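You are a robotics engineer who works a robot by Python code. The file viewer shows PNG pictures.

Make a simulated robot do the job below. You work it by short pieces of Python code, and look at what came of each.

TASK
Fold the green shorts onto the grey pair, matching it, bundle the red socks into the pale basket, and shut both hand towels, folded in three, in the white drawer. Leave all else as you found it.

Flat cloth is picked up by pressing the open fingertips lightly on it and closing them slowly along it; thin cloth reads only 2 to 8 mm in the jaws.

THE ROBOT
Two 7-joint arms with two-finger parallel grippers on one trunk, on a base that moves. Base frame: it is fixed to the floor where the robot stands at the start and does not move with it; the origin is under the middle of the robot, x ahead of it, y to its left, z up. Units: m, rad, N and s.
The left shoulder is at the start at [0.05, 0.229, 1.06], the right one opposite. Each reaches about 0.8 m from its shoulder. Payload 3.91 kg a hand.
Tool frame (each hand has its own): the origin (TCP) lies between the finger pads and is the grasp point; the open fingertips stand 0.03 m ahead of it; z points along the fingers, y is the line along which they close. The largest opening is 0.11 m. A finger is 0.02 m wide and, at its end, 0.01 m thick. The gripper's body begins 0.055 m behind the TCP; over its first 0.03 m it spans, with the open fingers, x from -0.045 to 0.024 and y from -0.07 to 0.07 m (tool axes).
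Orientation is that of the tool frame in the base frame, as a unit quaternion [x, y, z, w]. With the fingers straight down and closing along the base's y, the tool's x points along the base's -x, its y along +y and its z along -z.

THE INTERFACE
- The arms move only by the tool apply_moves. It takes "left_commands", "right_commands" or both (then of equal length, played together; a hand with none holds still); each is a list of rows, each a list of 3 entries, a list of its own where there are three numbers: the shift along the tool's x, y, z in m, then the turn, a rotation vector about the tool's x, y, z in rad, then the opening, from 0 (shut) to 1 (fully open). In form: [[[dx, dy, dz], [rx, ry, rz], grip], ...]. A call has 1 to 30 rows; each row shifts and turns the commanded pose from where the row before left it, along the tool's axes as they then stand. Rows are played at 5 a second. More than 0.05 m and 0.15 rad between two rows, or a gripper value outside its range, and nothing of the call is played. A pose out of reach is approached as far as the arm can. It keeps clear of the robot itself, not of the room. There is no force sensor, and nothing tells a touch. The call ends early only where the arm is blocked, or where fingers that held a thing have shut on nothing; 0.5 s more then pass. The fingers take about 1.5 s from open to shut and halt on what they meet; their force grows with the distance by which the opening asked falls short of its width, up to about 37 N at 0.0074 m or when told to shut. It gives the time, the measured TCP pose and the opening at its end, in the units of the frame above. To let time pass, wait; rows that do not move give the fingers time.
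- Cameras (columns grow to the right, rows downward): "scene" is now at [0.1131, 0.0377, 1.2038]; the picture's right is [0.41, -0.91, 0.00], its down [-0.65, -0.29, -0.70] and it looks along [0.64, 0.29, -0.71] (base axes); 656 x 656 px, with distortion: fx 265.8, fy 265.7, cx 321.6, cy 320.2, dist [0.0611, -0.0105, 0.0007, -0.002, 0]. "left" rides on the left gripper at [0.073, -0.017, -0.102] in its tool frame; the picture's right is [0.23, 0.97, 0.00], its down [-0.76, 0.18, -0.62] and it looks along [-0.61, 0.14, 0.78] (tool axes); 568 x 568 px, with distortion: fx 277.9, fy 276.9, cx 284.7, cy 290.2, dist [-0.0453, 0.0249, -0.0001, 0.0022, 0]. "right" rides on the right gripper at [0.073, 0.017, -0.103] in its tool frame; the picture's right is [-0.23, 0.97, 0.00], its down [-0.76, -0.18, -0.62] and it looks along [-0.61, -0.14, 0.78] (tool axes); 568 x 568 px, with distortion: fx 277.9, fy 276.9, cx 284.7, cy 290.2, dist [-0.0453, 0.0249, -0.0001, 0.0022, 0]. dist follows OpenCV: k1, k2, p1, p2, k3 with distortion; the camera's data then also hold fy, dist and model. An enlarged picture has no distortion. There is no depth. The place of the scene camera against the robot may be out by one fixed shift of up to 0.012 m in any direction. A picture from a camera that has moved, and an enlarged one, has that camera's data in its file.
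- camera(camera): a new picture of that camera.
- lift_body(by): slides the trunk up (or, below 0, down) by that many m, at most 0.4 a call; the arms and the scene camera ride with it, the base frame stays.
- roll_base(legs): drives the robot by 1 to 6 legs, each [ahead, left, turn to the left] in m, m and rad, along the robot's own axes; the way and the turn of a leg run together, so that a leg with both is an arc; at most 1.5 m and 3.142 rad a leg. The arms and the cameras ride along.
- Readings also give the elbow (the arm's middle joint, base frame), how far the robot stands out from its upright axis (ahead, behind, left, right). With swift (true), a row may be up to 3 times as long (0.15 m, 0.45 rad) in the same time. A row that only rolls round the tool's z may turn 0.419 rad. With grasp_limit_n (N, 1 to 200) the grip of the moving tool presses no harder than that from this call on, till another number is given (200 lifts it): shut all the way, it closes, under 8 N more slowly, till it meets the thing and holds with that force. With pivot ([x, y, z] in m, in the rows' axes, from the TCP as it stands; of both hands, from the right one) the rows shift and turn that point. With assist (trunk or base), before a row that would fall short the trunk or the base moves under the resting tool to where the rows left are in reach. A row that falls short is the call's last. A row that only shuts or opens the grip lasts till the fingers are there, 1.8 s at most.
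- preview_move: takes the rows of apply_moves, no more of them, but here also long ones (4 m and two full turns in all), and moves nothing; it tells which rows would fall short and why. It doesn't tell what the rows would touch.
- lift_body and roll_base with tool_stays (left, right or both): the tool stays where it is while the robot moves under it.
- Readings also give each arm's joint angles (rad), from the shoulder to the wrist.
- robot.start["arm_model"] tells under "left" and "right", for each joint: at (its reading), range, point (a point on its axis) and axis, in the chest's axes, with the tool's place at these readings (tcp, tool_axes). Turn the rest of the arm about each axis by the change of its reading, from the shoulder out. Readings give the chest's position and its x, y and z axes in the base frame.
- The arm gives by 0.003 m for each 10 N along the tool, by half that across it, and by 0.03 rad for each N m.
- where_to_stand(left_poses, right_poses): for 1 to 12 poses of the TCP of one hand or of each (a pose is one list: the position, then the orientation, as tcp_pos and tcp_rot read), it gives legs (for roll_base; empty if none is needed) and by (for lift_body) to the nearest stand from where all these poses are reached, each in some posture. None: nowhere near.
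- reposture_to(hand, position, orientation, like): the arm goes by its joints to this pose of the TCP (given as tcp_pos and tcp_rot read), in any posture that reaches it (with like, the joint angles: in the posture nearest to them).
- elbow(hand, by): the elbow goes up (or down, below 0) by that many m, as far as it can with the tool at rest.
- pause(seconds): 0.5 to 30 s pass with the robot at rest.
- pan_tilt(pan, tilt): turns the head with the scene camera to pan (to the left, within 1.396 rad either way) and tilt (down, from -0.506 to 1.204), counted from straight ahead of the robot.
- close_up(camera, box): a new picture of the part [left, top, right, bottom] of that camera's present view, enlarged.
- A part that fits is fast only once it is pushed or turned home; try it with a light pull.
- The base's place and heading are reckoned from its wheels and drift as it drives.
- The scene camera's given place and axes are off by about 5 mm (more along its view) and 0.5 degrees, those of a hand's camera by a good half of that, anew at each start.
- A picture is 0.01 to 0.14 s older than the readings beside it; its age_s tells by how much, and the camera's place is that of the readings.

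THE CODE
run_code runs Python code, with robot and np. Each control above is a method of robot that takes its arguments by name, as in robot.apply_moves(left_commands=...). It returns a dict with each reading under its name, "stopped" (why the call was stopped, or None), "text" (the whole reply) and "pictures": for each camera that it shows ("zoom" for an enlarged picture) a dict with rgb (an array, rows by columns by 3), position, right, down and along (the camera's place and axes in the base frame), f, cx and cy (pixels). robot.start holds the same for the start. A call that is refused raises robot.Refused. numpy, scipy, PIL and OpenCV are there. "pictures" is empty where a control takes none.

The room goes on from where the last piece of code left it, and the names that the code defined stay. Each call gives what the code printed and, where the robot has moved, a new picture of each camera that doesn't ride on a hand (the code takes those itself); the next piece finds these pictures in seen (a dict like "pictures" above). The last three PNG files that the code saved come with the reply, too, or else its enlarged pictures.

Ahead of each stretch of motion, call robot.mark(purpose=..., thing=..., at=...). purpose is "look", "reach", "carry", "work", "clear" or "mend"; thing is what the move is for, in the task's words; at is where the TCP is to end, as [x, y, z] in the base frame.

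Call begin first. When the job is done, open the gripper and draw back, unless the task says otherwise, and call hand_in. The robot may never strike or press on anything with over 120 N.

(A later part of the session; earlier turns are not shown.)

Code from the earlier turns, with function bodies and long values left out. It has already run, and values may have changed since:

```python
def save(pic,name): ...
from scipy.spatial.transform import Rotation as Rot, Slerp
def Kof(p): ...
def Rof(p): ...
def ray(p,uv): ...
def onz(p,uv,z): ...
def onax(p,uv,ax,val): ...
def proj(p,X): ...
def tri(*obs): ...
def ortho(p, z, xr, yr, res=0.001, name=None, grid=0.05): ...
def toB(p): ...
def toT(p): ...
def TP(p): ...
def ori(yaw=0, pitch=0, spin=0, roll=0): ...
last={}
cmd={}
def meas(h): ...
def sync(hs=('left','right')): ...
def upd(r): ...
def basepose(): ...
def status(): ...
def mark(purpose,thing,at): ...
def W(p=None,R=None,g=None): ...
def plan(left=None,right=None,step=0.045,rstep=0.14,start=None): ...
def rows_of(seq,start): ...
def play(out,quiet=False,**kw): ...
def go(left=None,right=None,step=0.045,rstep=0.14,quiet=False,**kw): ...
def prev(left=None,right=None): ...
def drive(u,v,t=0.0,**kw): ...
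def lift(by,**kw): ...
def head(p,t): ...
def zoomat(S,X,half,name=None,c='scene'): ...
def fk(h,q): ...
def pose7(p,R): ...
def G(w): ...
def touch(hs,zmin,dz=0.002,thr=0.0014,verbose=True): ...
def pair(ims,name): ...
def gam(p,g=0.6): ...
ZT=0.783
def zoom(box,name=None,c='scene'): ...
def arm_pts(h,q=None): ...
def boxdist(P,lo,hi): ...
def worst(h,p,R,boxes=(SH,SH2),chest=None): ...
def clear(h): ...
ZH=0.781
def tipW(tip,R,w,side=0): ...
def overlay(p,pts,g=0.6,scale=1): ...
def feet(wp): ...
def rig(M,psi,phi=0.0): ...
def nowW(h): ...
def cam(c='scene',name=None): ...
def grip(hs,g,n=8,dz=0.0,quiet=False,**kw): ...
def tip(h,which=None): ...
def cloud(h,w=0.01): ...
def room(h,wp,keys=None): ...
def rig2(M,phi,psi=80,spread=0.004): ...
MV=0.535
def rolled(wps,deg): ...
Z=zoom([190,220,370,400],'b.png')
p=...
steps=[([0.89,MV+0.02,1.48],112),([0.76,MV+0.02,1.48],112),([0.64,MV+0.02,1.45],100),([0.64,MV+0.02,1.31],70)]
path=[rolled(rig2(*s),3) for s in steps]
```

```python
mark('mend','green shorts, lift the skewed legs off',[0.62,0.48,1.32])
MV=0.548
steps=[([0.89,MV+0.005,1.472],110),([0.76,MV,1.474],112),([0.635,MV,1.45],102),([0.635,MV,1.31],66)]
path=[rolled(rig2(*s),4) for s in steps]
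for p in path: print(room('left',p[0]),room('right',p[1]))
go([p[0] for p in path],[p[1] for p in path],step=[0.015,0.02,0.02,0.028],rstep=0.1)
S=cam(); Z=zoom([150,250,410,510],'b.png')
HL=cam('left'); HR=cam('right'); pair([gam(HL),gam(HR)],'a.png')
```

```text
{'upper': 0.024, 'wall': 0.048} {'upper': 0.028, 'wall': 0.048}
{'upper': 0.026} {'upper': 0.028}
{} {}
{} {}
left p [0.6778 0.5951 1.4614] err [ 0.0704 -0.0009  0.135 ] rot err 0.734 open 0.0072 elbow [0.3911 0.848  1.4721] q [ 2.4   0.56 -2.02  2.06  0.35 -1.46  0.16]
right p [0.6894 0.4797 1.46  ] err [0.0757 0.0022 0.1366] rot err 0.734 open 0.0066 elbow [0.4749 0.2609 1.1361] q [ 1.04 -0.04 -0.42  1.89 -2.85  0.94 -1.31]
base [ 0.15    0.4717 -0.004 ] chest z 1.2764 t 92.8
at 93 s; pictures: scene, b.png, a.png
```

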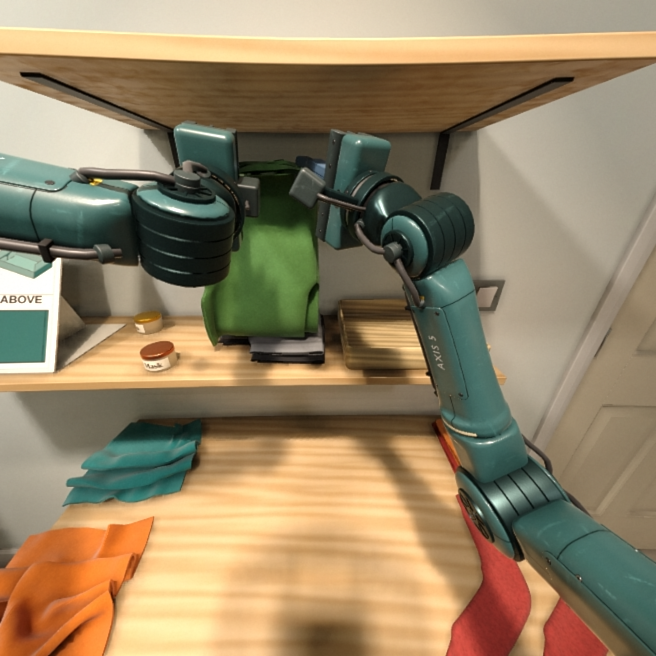

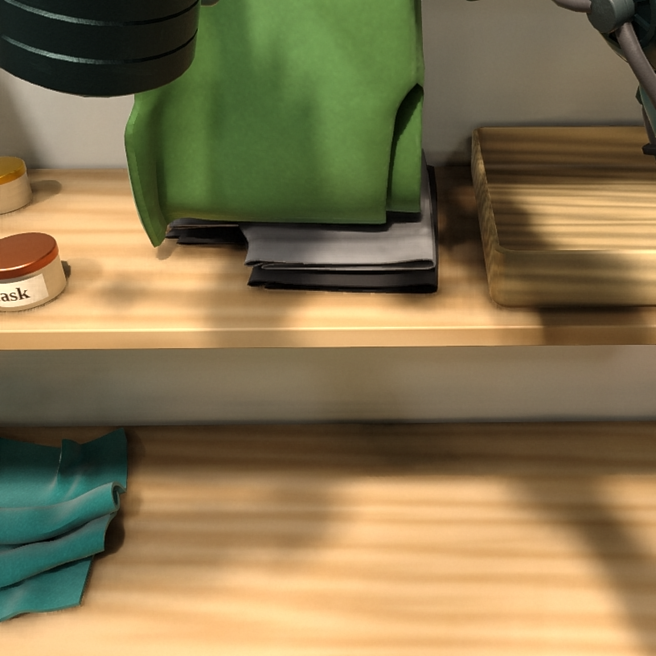

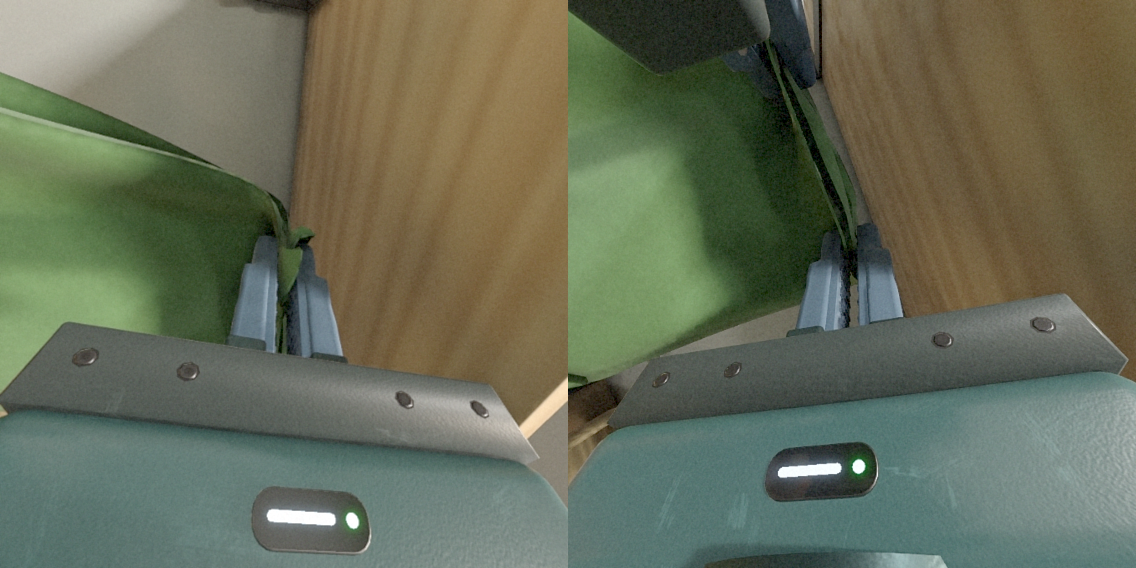

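```python
print(last['text'][:600])
def play(out,quiet=False,**kw):
    n=len(next(iter(out.values()))); nc=int(np.ceil(n/30)); sz=int(np.ceil(n/nc))
    for a in range(0,n,sz):
        args={h+'_commands':rows_of(out[h][a:a+sz],cmd[h]) for h in out}
        r=robot.apply_moves(**args,**kw); upd(r)
        for h in out: cmd[h]=out[h][a:a+sz][-1]
        bad=any(np.linalg.norm(meas(h)[0]-cmd[h][0])>0.012 or (cmd[h][1].inv()*meas(h)[1]).magnitude()>0.06 for h in out)
        if r.get('stopped') or bad:
            print(r['text'][:900]); status(); sync(list(out)); raise RuntimeError('stopped or short')
    if not quiet: status()
    return r
sync()
print(tip('left'),tip('right'))
steps=[([0.675,MV,1.475],92),([0.63,MV,1.48],78),([0.63,MV,1.31],62)]
path=[rolled(rig2(*s),4) for s in steps]
for p in path: print(room('left',p[0]),room('right',p[1]))
r=prev([p[0] for p in path],[p[1] for p in path])
```

```text
time: 92.8
left_tcp_pos: [0.6294, 0.6461, 1.4614]
left_tcp_rot: [0.412, 0.447, 0.644, 0.465]
left_opening: 0.0072
left_joint angles: [2.405, 0.557, -2.018, 2.059, 0.346, -1.464, 0.164]
left_elbow: [0.3238, 0.8759, 1.4721]
right_tcp_pos: [0.6499, 0.532, 1.46]
right_tcp_rot: [0.251, 0.542, 0.723, 0.346]
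right_opening: 0.0066
right_joint angles: [1.042, -0.035, -0.417, 1.894, -2.852, 0.942, -1.314]
right_elbow: [0.4531, 0.2971, 1.1361]
right hand out of reach, approached as far as the arm can: row 14 (row 14: joint 5 at its end (1 is at the shoulder); short by 0.008 m and 0.017 rad)
left joints a
[0.7066 0.5986 1.4692] [0.7129 0.4963 1.4686]
{'upper': 0.017} {'upper': 0.004}
{'upper': 0.033} {'upper': 0.022}
{} {}
every row is in reach
at 93 s; pictures: scene
```

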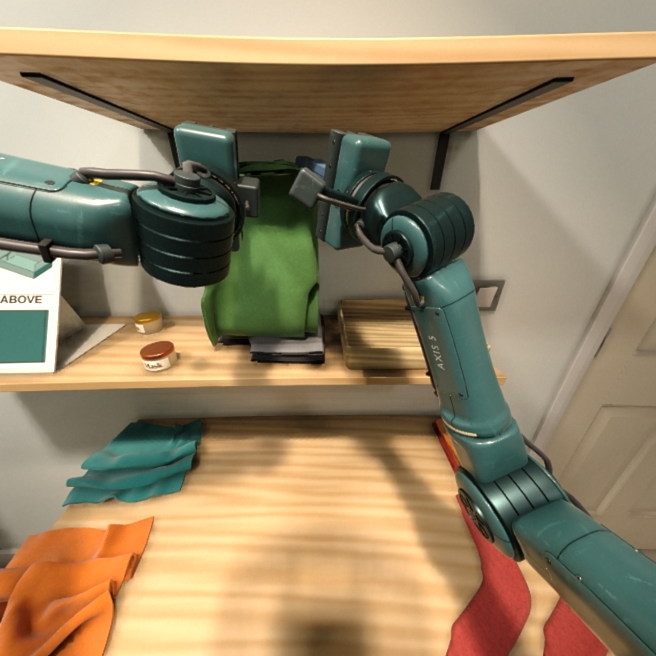

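```python
steps=[([0.675,MV,1.452],94),([0.61,MV,1.458],80),([0.61,MV,1.38],66)]
path=[rolled(rig2(*s),4) for s in steps]
for p in path: print(room('left',p[0]),room('right',p[1]))
r=prev([p[0] for p in path],[p[1] for p in path])
go([p[0] for p in path[:2]],[p[1] for p in path[:2]],step=0.016,rstep=0.1)
S=cam(); Z=zoom([150,220,410,480],'b.png')
```

```text
{'upper': 0.032} {'upper': 0.028}
{} {'upper': 0.046}
{} {}
every row is in reach
left p [0.5806 0.5966 1.468 ] err [-0.0004  0.0001  0.0005] rot err 0.007 open 0.0069 elbow [0.3392 0.8612 1.503 ] q [ 2.61  0.61 -1.76  2.12  1.16 -1.57 -0.15]
right p [0.5857 0.4797 1.4657] err [-0.0001  0.0018 -0.0001] rot err 0.008 open 0.0066 elbow [0.5052 0.2284 1.2331] q [ 1.38  0.07 -0.52  2.1  -2.59  1.65 -0.71]
base [ 0.15    0.4717 -0.004 ] chest z 1.275 t 95.5
at 96 s; pictures: scene, b.png
```

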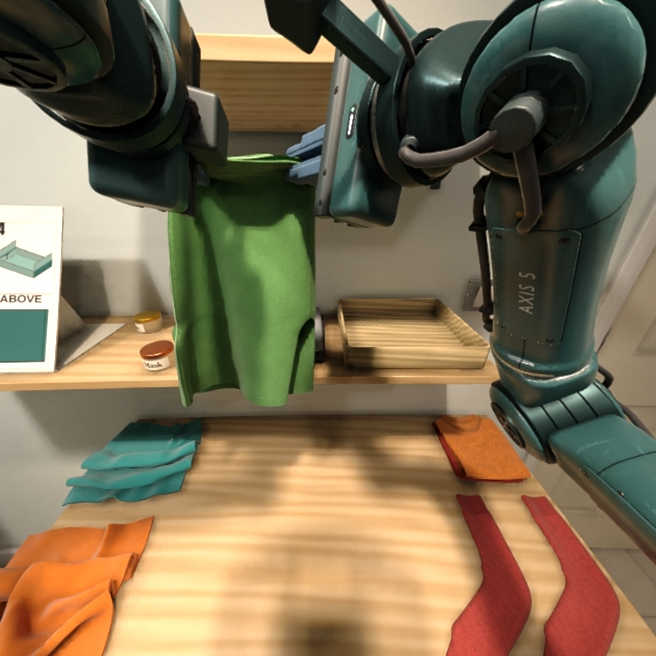

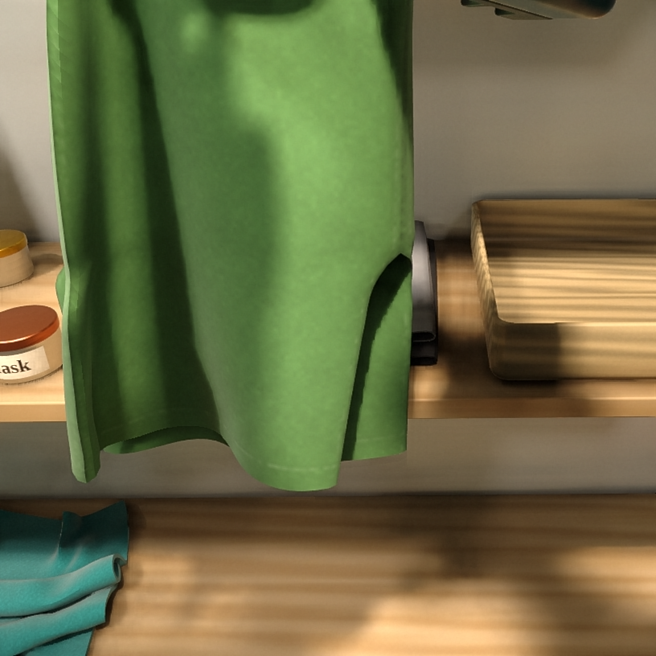

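```python
steps=[([0.625,MV,1.31],62),([0.76,MV,1.32],78),([0.85,MV,1.332],84),([0.905,MV,1.35],86)]
path=[rolled(rig2(*s),4) for s in steps]
r=prev([p[0] for p in path],[p[1] for p in path])
mark('work','green shorts, lay the legs on the grey pair',path[-1][1][0])
go([p[0] for p in path],[p[1] for p in path],step=[0.03,0.018,0.018,0.014],rstep=0.1)
S=cam(); Z=zoom([180,230,380,430],'b.png')
for n,uv,z in []: print(n,onz(Z,uv,z))
```

```text
every row is in reach
left p [0.8742 0.5989 1.3556] err [-0.0016  0.0022 -0.0009] rot err 0.003 open 0.0069 elbow [0.4719 0.7765 1.407 ] q [ 2.06  0.31 -2.04  1.27  0.59 -0.97 -0.1 ]
right p [0.8793 0.478  1.3557] err [-0.0006 -0.0001  0.0005] rot err 0.004 open 0.0066 elbow [0.5029 0.2254 1.2159] q [ 1.33  0.09 -0.7   1.06 -2.36  0.58 -1.3 ]
base [ 0.15    0.4717 -0.004 ] chest z 1.275 t 103.3
at 104 s; pictures: scene, b.png
```

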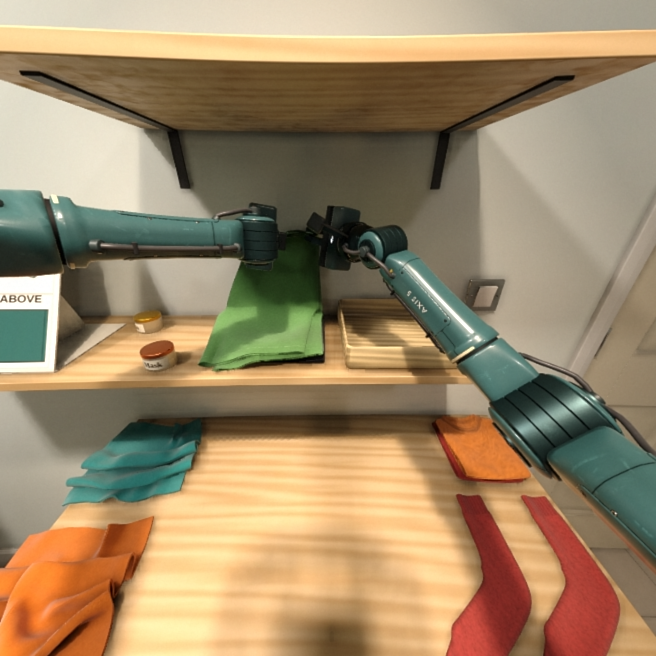

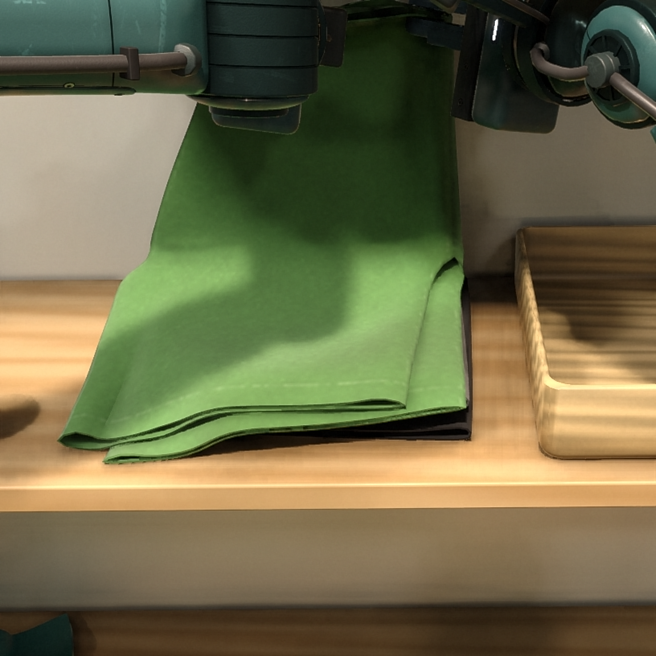

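```python
steps=[([0.915,MV,1.395],88)]
path=[rolled(rig2(*s),4) for s in steps]
go([p[0] for p in path],[p[1] for p in path],step=0.012,rstep=0.1)
S=cam(); Z=zoom([190,220,370,400],'b.png')
```

```text
left p [0.8847 0.5994 1.3988] err [-0.0012  0.0026 -0.0017] rot err 0.008 open 0.0069 elbow [0.4692 0.7659 1.419 ] q [ 2.09  0.27 -2.03  1.16  0.65 -0.91 -0.17]
right p [0.8893 0.4784 1.3994] err [-0.0005  0.0002  0.0001] rot err 0.005 open 0.0063 elbow [0.5079 0.2373 1.2511] q [ 1.44  0.06 -0.7   0.93 -2.28  0.56 -1.38]
base [ 0.15    0.4717 -0.004 ] chest z 1.2751 t 105.0
at 105 s; pictures: scene, b.png
```

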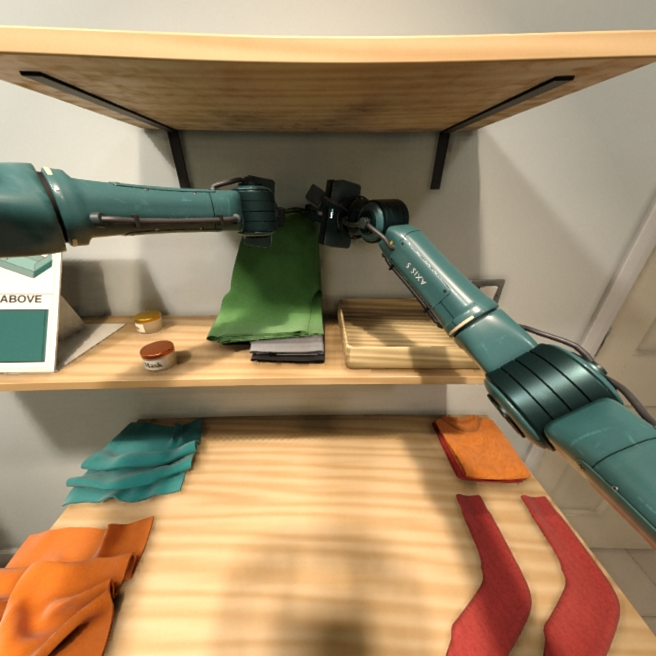

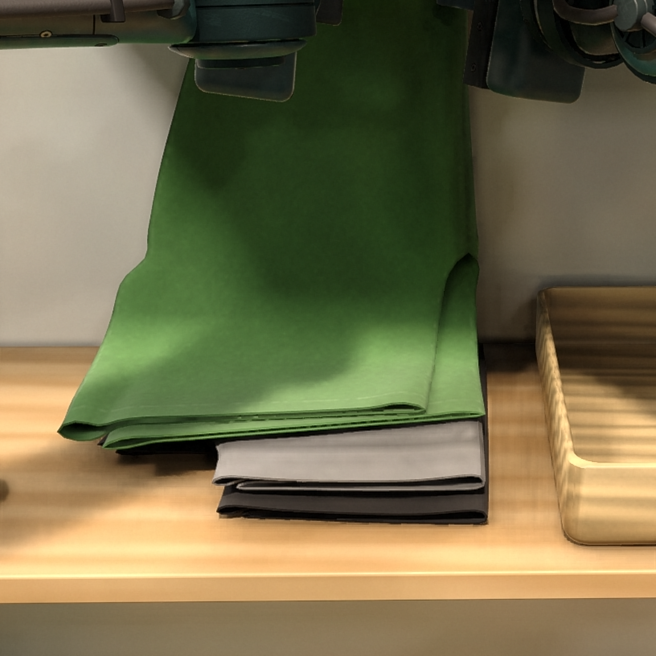

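```python
steps=[([0.916,MV,1.355],84,3),([0.872,0.545,1.315],70,2),([0.82,0.542,1.268],55,1),([0.785,0.54,1.232],45,0)]
path=[rolled(rig2(s[0],s[1]),s[2]) for s in steps]
for p in path: print(room('left',p[0]),room('right',p[1]))
r=prev([p[0] for p in path],[p[1] for p in path])
mark('work','green shorts, fold the waist over the legs',[0.735,0.47,1.225])
go([p[0] for p in path],[p[1] for p in path],step=0.014,rstep=0.08)
S=cam(); Z=zoom([190,240,370,420],'b.png')
HL=cam('left'); HR=cam('right'); pair([gam(HL),gam(HR)],'a.png')
```

```text
{'wall': 0.026} {'wall': 0.022}
{} {}
{} {'basket': 0.048}
{'grey': 0.045} {'basket': 0.029, 'grey': 0.049}
every row is in reach
left p [0.7606 0.5912 1.2515] err [-0.002   0.0026  0.0009] rot err 0.009 open 0.0066 elbow [0.4582 0.8057 1.4151] q [ 2.09  0.41 -1.94  1.52  1.32 -1.25 -0.43]
right p [0.769  0.4704 1.2542] err [-0.0013  0.0002  0.001 ] rot err 0.011 open 0.0063 elbow [0.4911 0.1873 1.188 ] q [ 1.23  0.22 -0.71  1.45 -2.21  1.3  -0.85]
base [ 0.15    0.4717 -0.004 ] chest z 1.2762 t 109.4
at 110 s; pictures: scene, b.png, a.png
```

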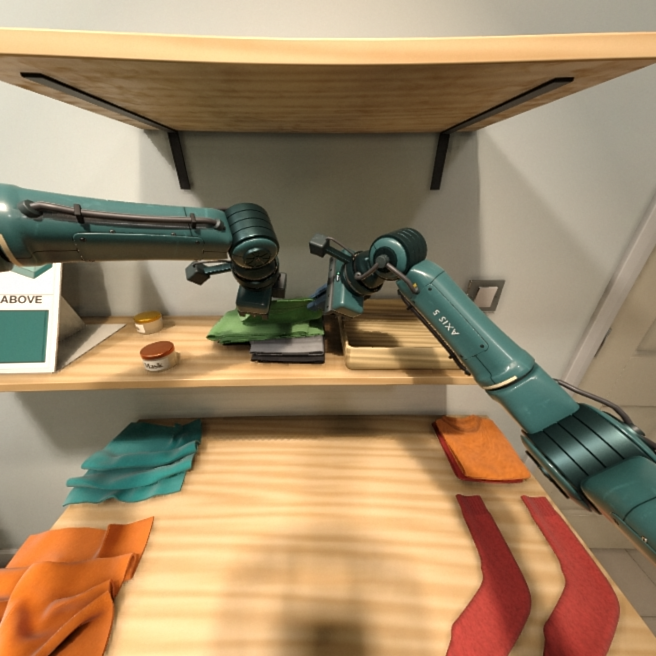

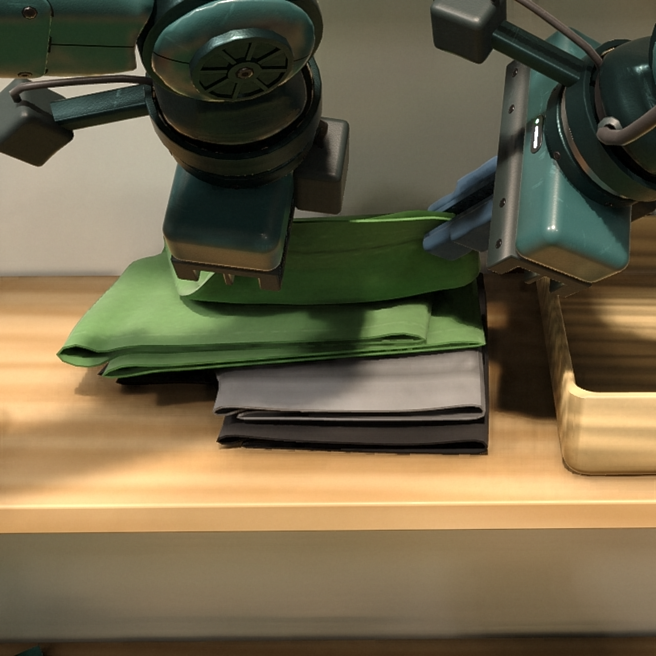

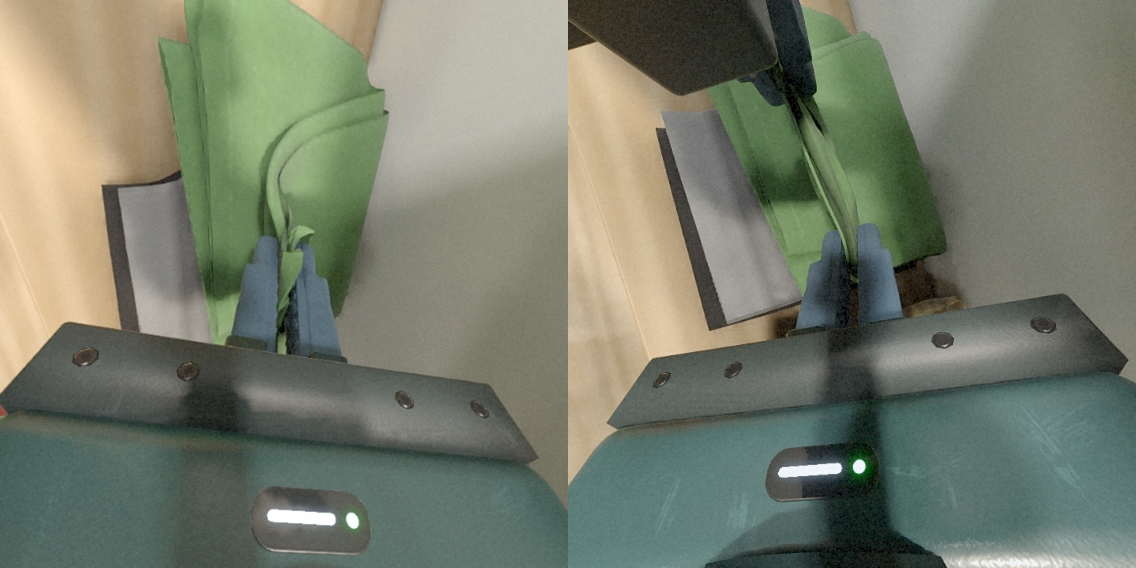

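```python
for s in (([0.752,0.54,1.205],42),([0.752,0.54,1.205],35),([0.75,0.54,1.208],38)):
    p=rig2(*s); print(s,room('left',p[0]),room('right',p[1]))
p=rig2([0.752,0.54,1.207],37)
go([p[0]],[p[1]],step=0.009,rstep=0.06)
S=cam(); Z=zoom([190,240,370,420],'b.png')
HL=cam('left'); HR=cam('right'); pair([gam(HL),gam(HR)],'a.png')
```

```text
([0.752, 0.54, 1.205], 42) {'shelf': 0.041, 'grey': 0.019} {'shelf': 0.044, 'basket': 0.016, 'grey': 0.022}
([0.752, 0.54, 1.205], 35) {'shelf': 0.043, 'grey': 0.021} {'shelf': 0.045, 'basket': 0.022, 'grey': 0.023}
([0.75, 0.54, 1.208], 38) {'shelf': 0.045, 'grey': 0.023} {'shelf': 0.048, 'basket': 0.023, 'grey': 0.026}
left p [0.7313 0.5914 1.2297] err [-0.0011  0.0028  0.0011] rot err 0.009 open 0.0066 elbow [0.4566 0.8118 1.413 ] q [ 2.09  0.43 -1.94  1.57  1.44 -1.31 -0.46]
right p [0.7401 0.4708 1.2312] err [-0.0003  0.0006  0.0011] rot err 0.013 open 0.0063 elbow [0.4859 0.1847 1.174 ] q [ 1.18  0.22 -0.7   1.52 -2.17  1.4  -0.76]
base [ 0.15    0.4717 -0.004 ] chest z 1.2758 t 111.4
at 111 s; pictures: scene, b.png, a.png
```

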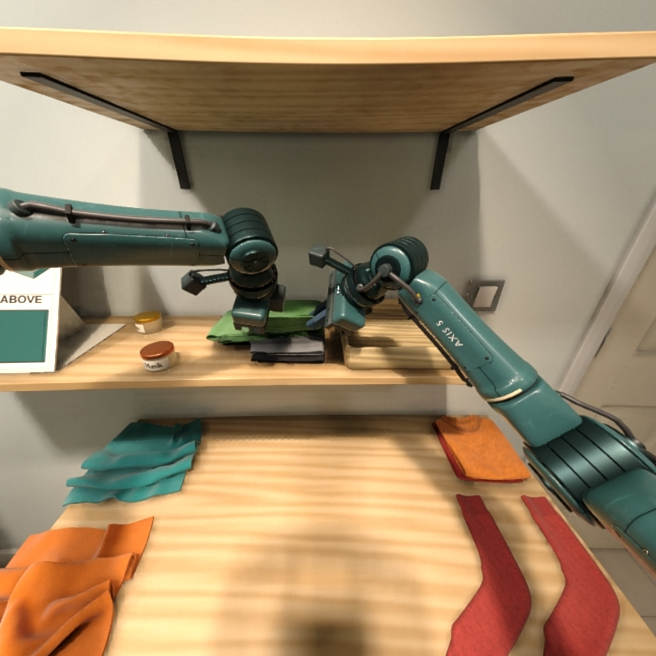

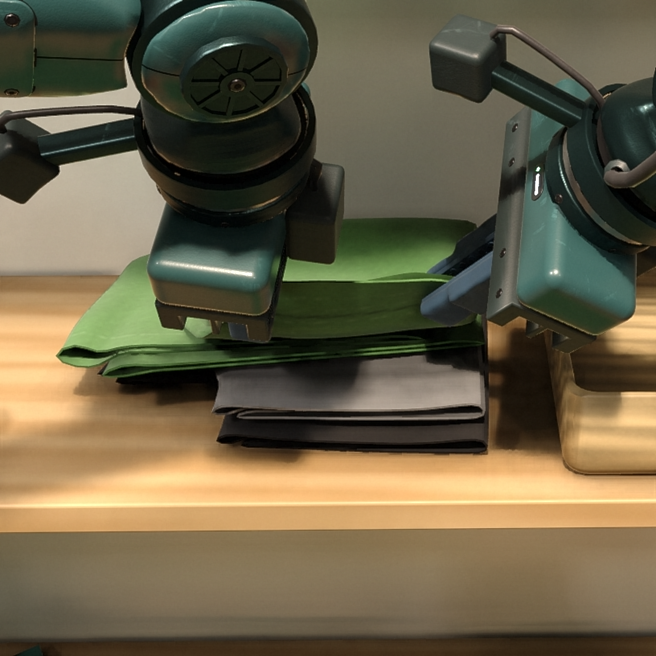

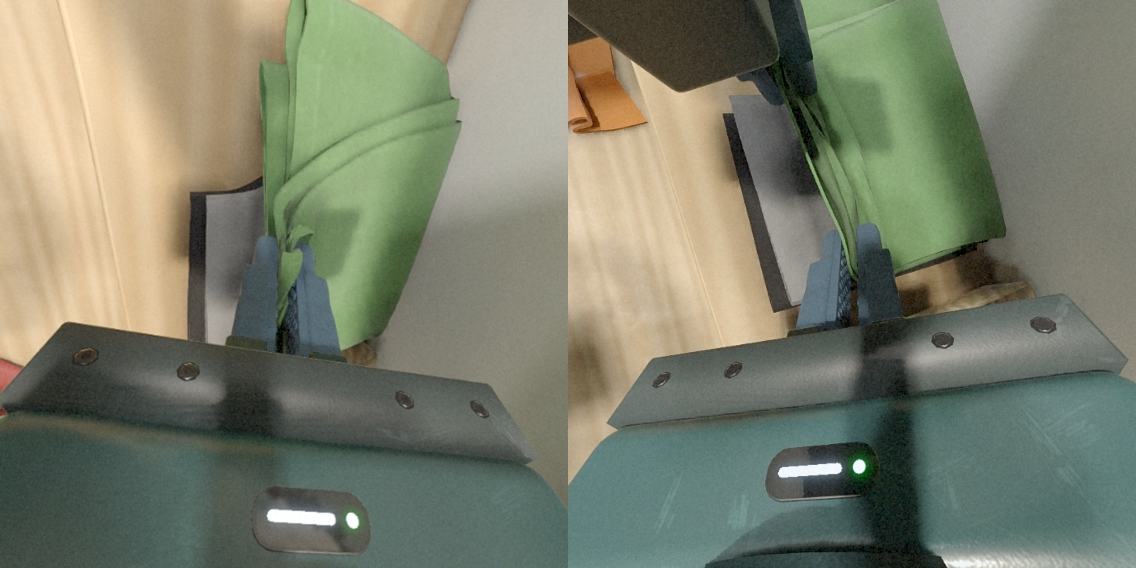

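```python
print('fold R',onz(HR,(435,235),1.188),onz(HR,(380,40),1.188),'grey',onz(HR,(222,307),1.172),onz(HR,(162,96),1.172))
print('fold L',onz(HL,(460,122),1.188),onz(HL,(387,325),1.188))
print('scene',onz(Z,(470,221),1.195),onz(Z,(360,219),1.195))
print(tip('left'),tip('right'))
Zr=zoom([180,40,400,320],None,'right'); Zl=zoom([200,100,420,340],None,'left'); pair([gam(Zl),gam(Zr)],'a.png')
```

```text
fold R [0.9066 0.4684 1.188 ] [0.9039 0.6382 1.188 ] grey [0.7198 0.4628 1.172 ] [0.7209 0.5975 1.172 ]
fold L [0.9089 0.6825 1.188 ] [0.9245 0.4858 1.188 ]
scene [0.911  0.4758 1.195 ] [0.9152 0.552  1.195 ]
[0.7479 0.5957 1.205 ] [0.7551 0.4877 1.2115]
at 111 s; pictures: a.png
```

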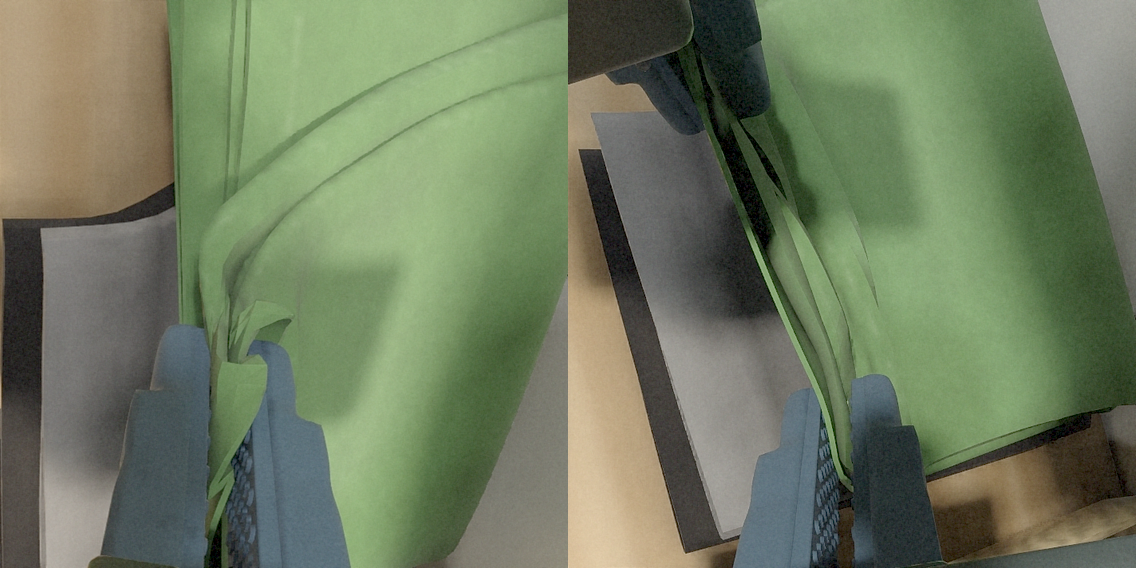

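```python
mark('clear','green shorts, let go',[0.62,0.42,1.27])
def withg(wps,g): return [(p,R,g) for p,R,_ in wps]
path=[withg(rig2([0.748,0.54,1.209],37),G(0.025)),withg(rig2([0.738,0.54,1.214],35),G(0.05)),withg(rig2([0.70,0.54,1.222],33),G(0.06))]
for p in path: print(room('left',p[0]),room('right',p[1]))
pl=path[-1]
endL=W(pl[0][0]+[-0.09,0.12,0.03],pl[0][1],G(0.065)); endR=W(pl[1][0]+[-0.10,-0.06,0.035],pl[1][1],G(0.065))
midL=W(pl[0][0]+[-0.04,0.02,0.025]); midR=W(pl[1][0]+[-0.04,0.0,0.025])
L=[p[0] for p in path]+[midL,endL]; Rr=[p[1] for p in path]+[midR,endR]
prev(L,Rr)
go(L,Rr,step=[0.002,0.004,0.012,0.025,0.04])
S=cam(); Z=zoom([190,260,350,420],'b.png')
HL=cam('left'); HR=cam('right'); pair([gam(HL),gam(HR)],'a.png')
```

```text
{'shelf': 0.042, 'grey': 0.02} {'shelf': 0.045, 'basket': 0.026, 'grey': 0.023}
{'shelf': 0.041, 'grey': 0.022} {'shelf': 0.044, 'basket': 0.033, 'grey': 0.022}
{'shelf': 0.049, 'grey': 0.054} {'shelf': 0.05, 'basket': 0.042, 'grey': 0.049}
every row is in reach
left p [0.5895 0.7119 1.275 ] err [-0.0025  0.0033  0.0001] rot err 0.013 open 0.0633 elbow [0.3453 0.9409 1.411 ] q [ 2.36  0.95 -1.91  2.1   1.59 -1.53 -0.52]
right p [0.5897 0.4094 1.282 ] err [-0.0003 -0.0008  0.0012] rot err 0.013 open 0.0636 elbow [0.4653 0.1141 1.183 ] q [ 1.18  0.46 -0.57  2.09 -1.91  1.72 -0.38]
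base [ 0.15    0.4717 -0.004 ] chest z 1.2757 t 115.3
at 115 s; pictures: scene, b.png, a.png
```

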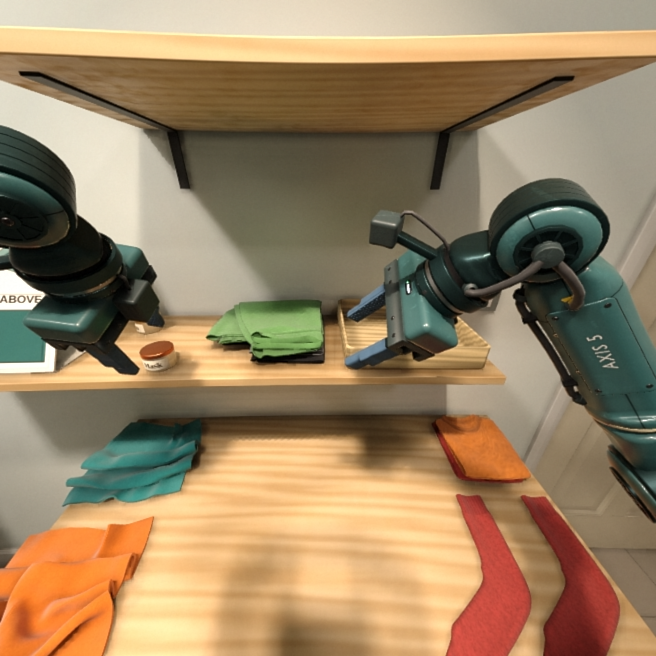

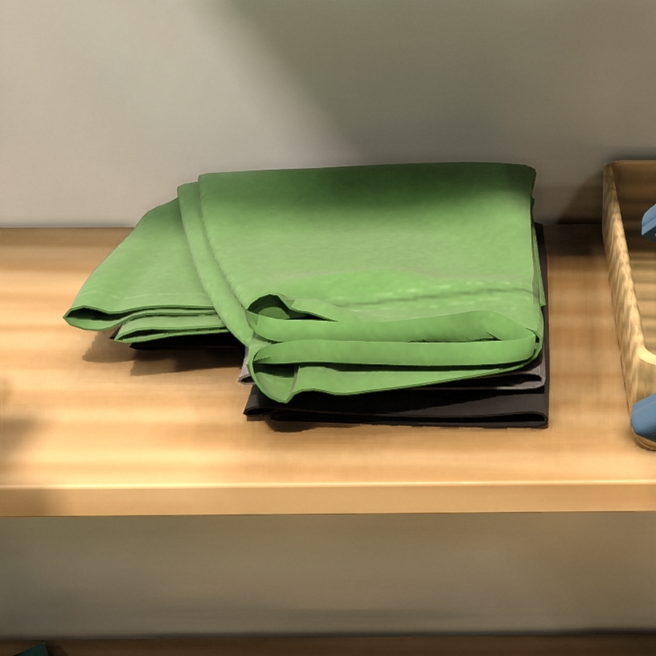

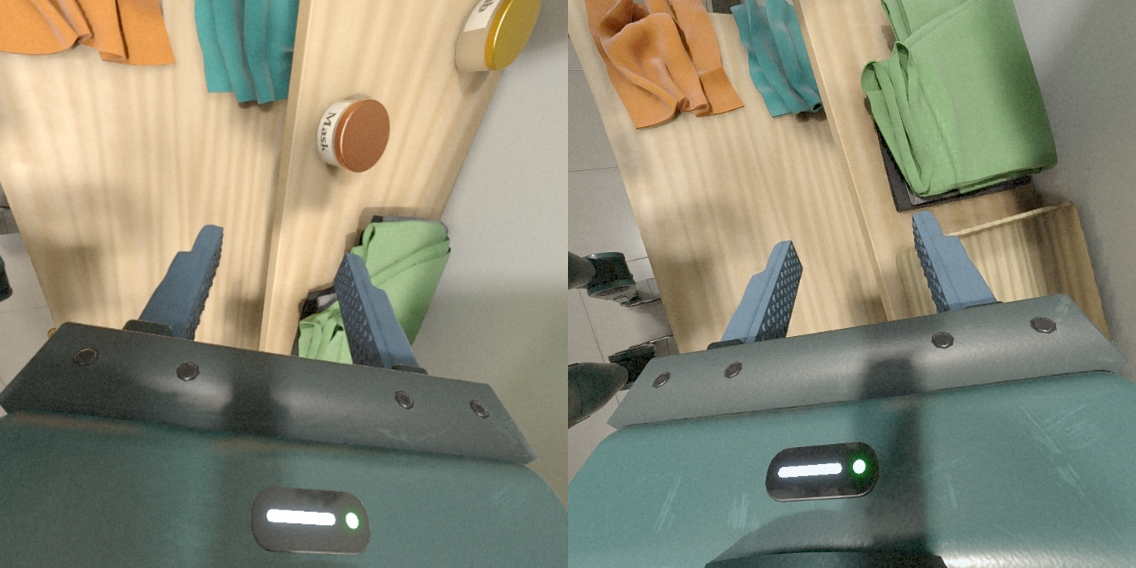

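```python
Zr=zoom([270,0,510,240],None,'right'); Zl=zoom([280,200,470,390],None,'left'); pair([gam(Zl,0.8),gam(Zr,0.8)],'a.png')
Z=zoom([235,290,335,375],'b.png')
ortho(HR,1.188,(0.66,0.96),(0.42,0.74),res=0.0005,name='c.png',grid=0.02)
```

```text
at 115 s; pictures: a.png, b.png, c.png
```

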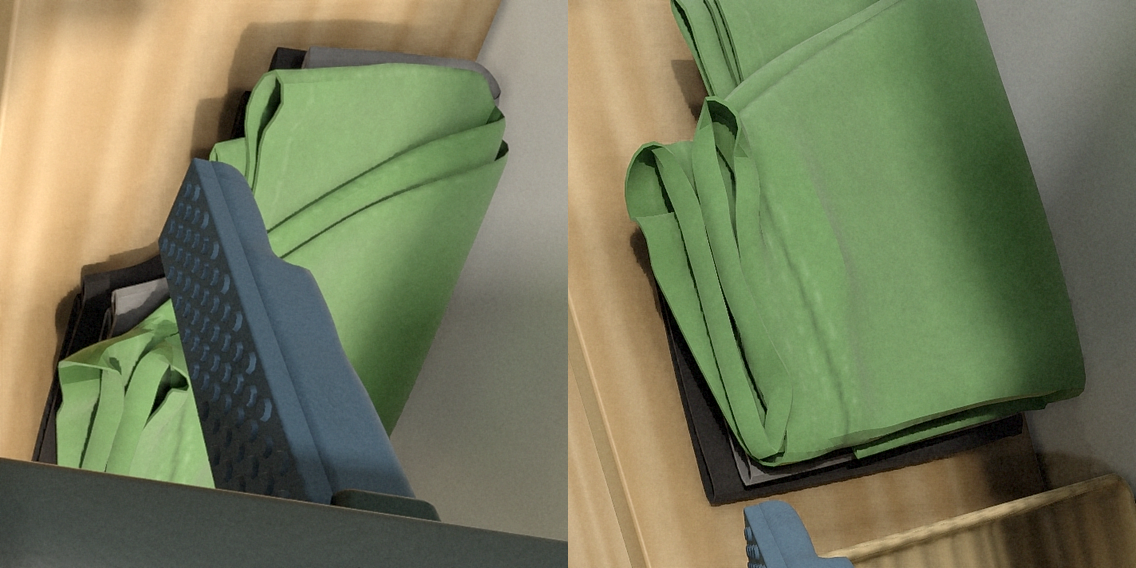

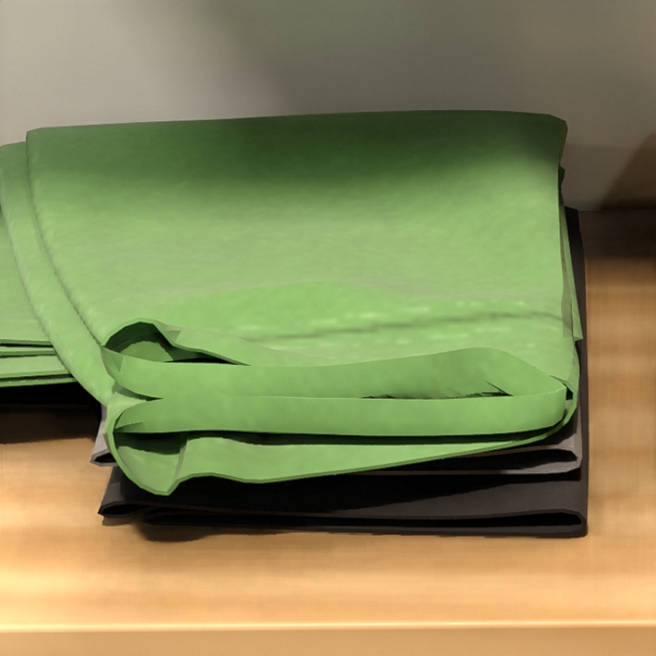

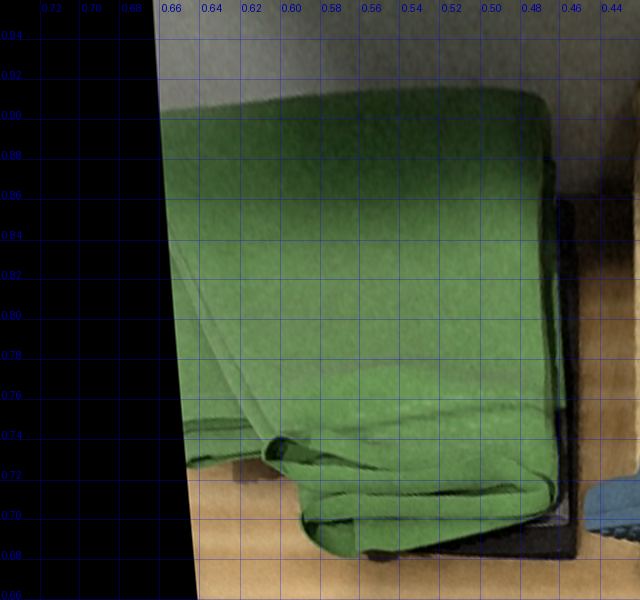

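```python
mark('reach','red socks',[0.50,0.10,1.15])
drive(0.08,0.12,0.0)
lift(-0.11); head(0.0,0.85)
status(); print(last['stands out'])
S=cam(); Z=zoomat(S,[0.57,0.10,0.785],125,'b.png')
ortho(Z,ZT+0.003,(0.36,0.80),(-0.12,0.34),res=0.0006,name='a.png',grid=0.02)
```

```text
left p [0.5191 0.3532 1.1651] err [ 0.0001  0.0003 -0.0011] rot err 0.004 open 0.0633 elbow [0.2755 0.5843 1.3011] q [ 2.37  0.95 -1.91  2.09  1.6  -1.53 -0.52]
right p [0.5179 0.0515 1.172 ] err [ 0.0002 -0.0002 -0.0005] rot err 0.003 open 0.0636 elbow [ 0.392  -0.2433  1.0731] q [ 1.18  0.46 -0.57  2.09 -1.91  1.72 -0.38]
base [ 0.0777  0.1168 -0.011 ] chest z 1.1653 t 122.4
[0.49, 0.3, 0.53, 0.42]
at 122 s; pictures: scene, b.png, a.png
```

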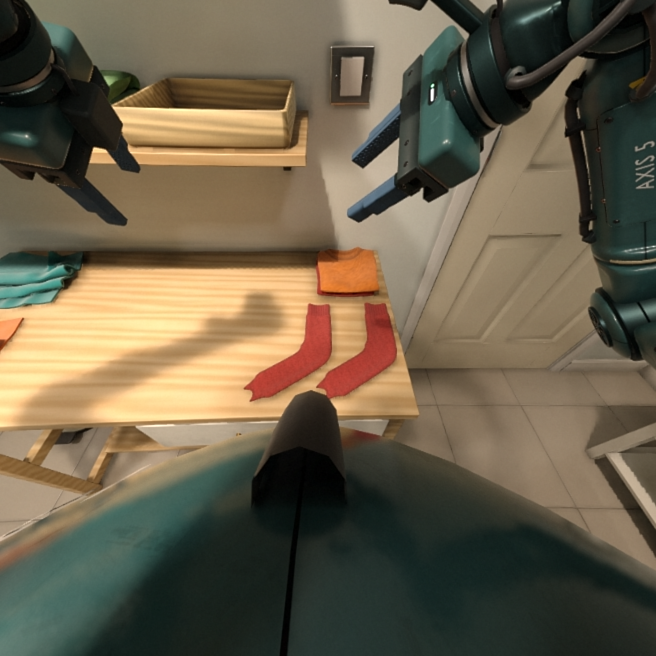

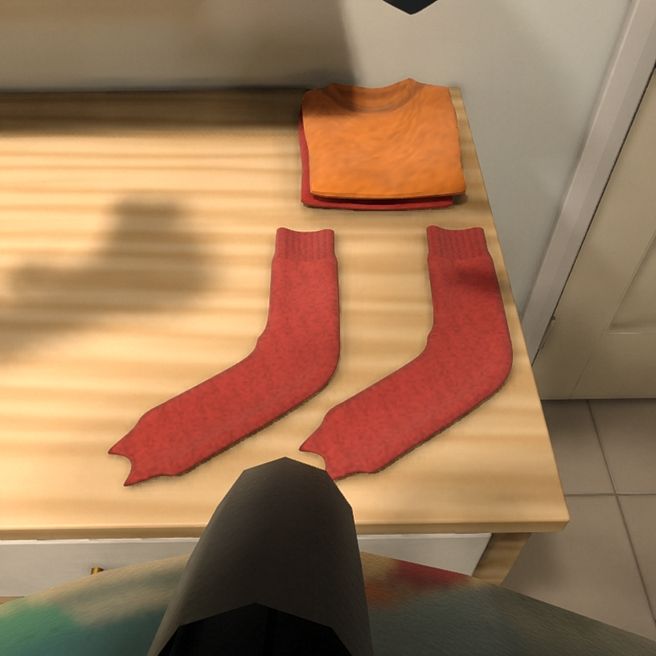

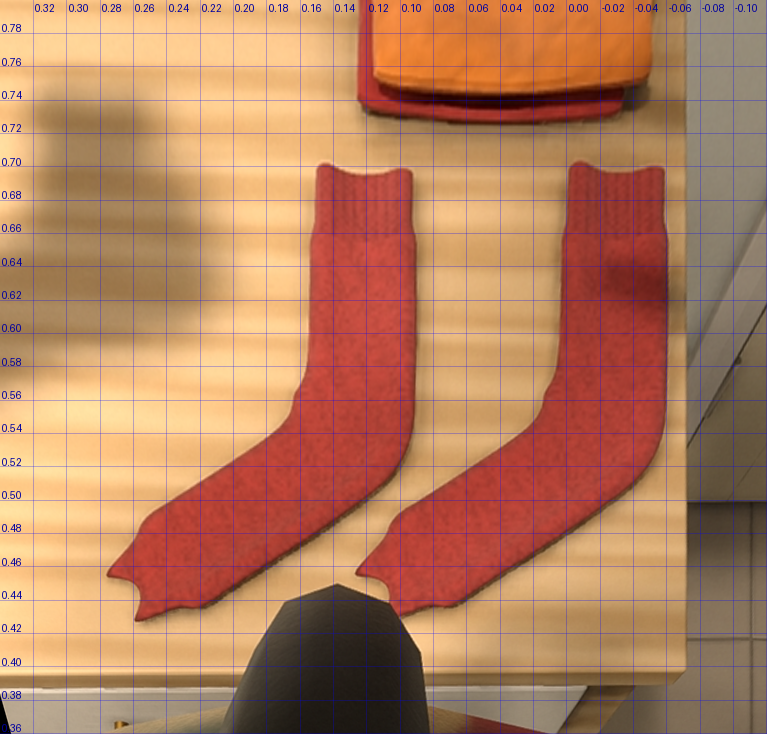

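```python
RsL=ori(0,0,57); RsR=ori(0,0,180)
PL=np.array([0.483,0.055+0.006,ZH]); PR=np.array([0.632,-0.029-0.002,ZH])
L=[W([0.49,0.22,1.0],ori(0,10,70),G(0.085)),tipW(PL+[0,0,0.04],RsL,0.085)]
Rr=[W([0.56,-0.03,0.98],ori(0,15,140),G(0.085)),tipW(PR+[0,0,0.04],RsR,0.085)]
prev(L,Rr); print(worst('right',*Rr[1][:2]))
mark('reach','red socks, the right one',PR+[0,0,0.03])
go(L,Rr,step=0.04)
print(clear('left'),clear('right'))
HL=cam('left'); HR=cam('right')
pair([overlay(HL,feet(tipW(PL,RsL,0.085))),overlay(HR,feet(tipW(PR,RsR,0.085)))],'a.png')
```

```text
every row is in reach
(np.float64(0.528), [0.134, 0.352])
left p [0.4829 0.0611 0.8502] err [-0.0001  0.0001 -0.0008] rot err 0.003 open 0.0852 elbow [0.4412 0.3306 1.1661] q [ 1.6   0.02 -2.01  1.52  1.63 -1.13  0.49]
right p [ 0.6314 -0.0316  0.8501] err [-0.0006 -0.0006 -0.0009] rot err 0.007 open 0.0855 elbow [ 0.3884 -0.2057  1.029 ] q [ 1.06  0.35 -1.08  1.18 -2.13  1.65  0.68]
base [ 0.0777  0.1168 -0.011 ] chest z 1.1661 t 125.6
[0.156, 0.366] [0.135, 0.479]
at 126 s; pictures: scene, a.png
```

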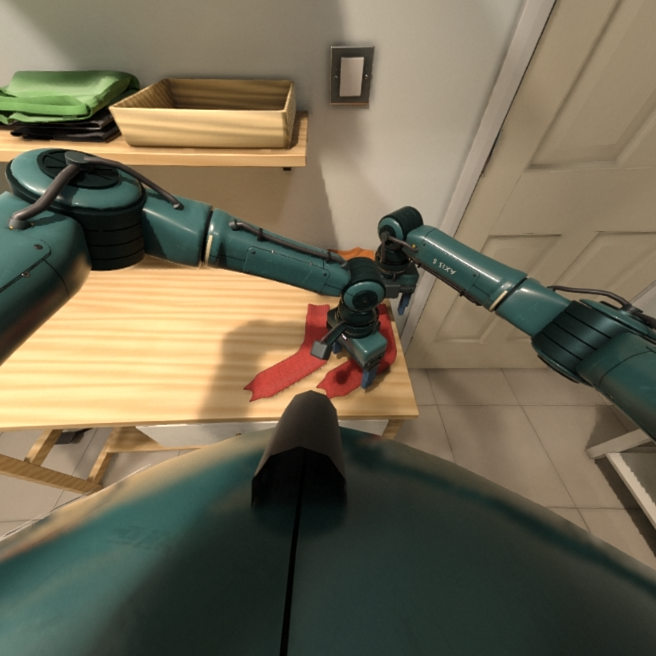

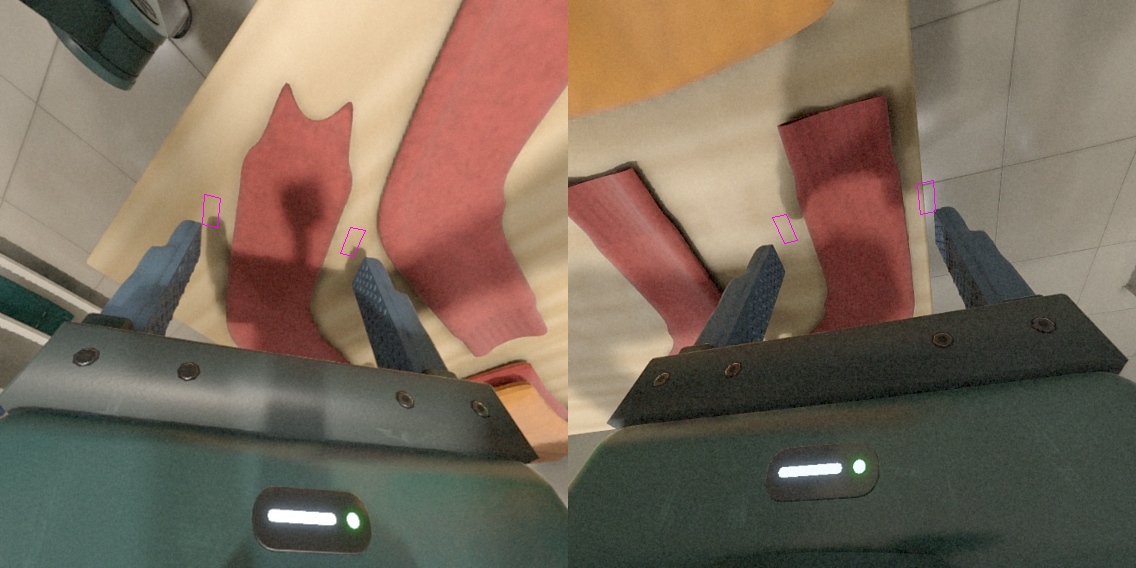

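```python
PR=PR+[0,0.001,0]
d=np.array([0,0,0.0015])
go([tipW(PL+[0,0,0.018],RsL,0.08),tipW(PL+d,RsL,0.08)],[tipW(PR+[0,0,0.018],RsR,0.075),tipW(PR+d,RsR,0.075)],step=0.011)
mark('work','red socks, pinch the right one',cmd['right'][0])
grip(['left','right'],0.0,n=7,dz=0.0003,grasp_limit_n=10)
HL=cam('left'); HR=cam('right'); pair([gam(HL),gam(HR)],'a.png')
```

```text
left p [0.483  0.061  0.8118] err [ 0.      0.     -0.0007] rot err 0.004 open 0.0792 elbow [0.4397 0.3247 1.14  ] q [ 1.52  0.   -2.05  1.46  1.57 -1.09  0.48]
right p [ 0.632  -0.0309  0.8123] err [ 0.     -0.0009 -0.0002] rot err 0.007 open 0.0744 elbow [ 0.3837 -0.1986  1.017 ] q [ 1.02  0.33 -1.1   1.11 -2.15  1.57  0.65]
base [ 0.0777  0.1168 -0.011 ] chest z 1.1661 t 127.1
left p [0.4832 0.0607 0.8121] err [ 0.0002 -0.0003 -0.0007] rot err 0.005 open 0.0054 elbow [0.4397 0.3247 1.14  ] q [ 1.52  0.   -2.05  1.46  1.57 -1.09  0.48]
right p [ 0.6317 -0.0309  0.8125] err [-0.0003 -0.0009 -0.0003] rot err 0.006 open 0.0060 elbow [ 0.3837 -0.1983  1.016 ] q [ 1.02  0.33 -1.1   1.11 -2.15  1.57  0.65]
base [ 0.0777  0.1168 -0.011 ] chest z 1.1661 t 142.0
at 142 s; pictures: scene, a.png
```

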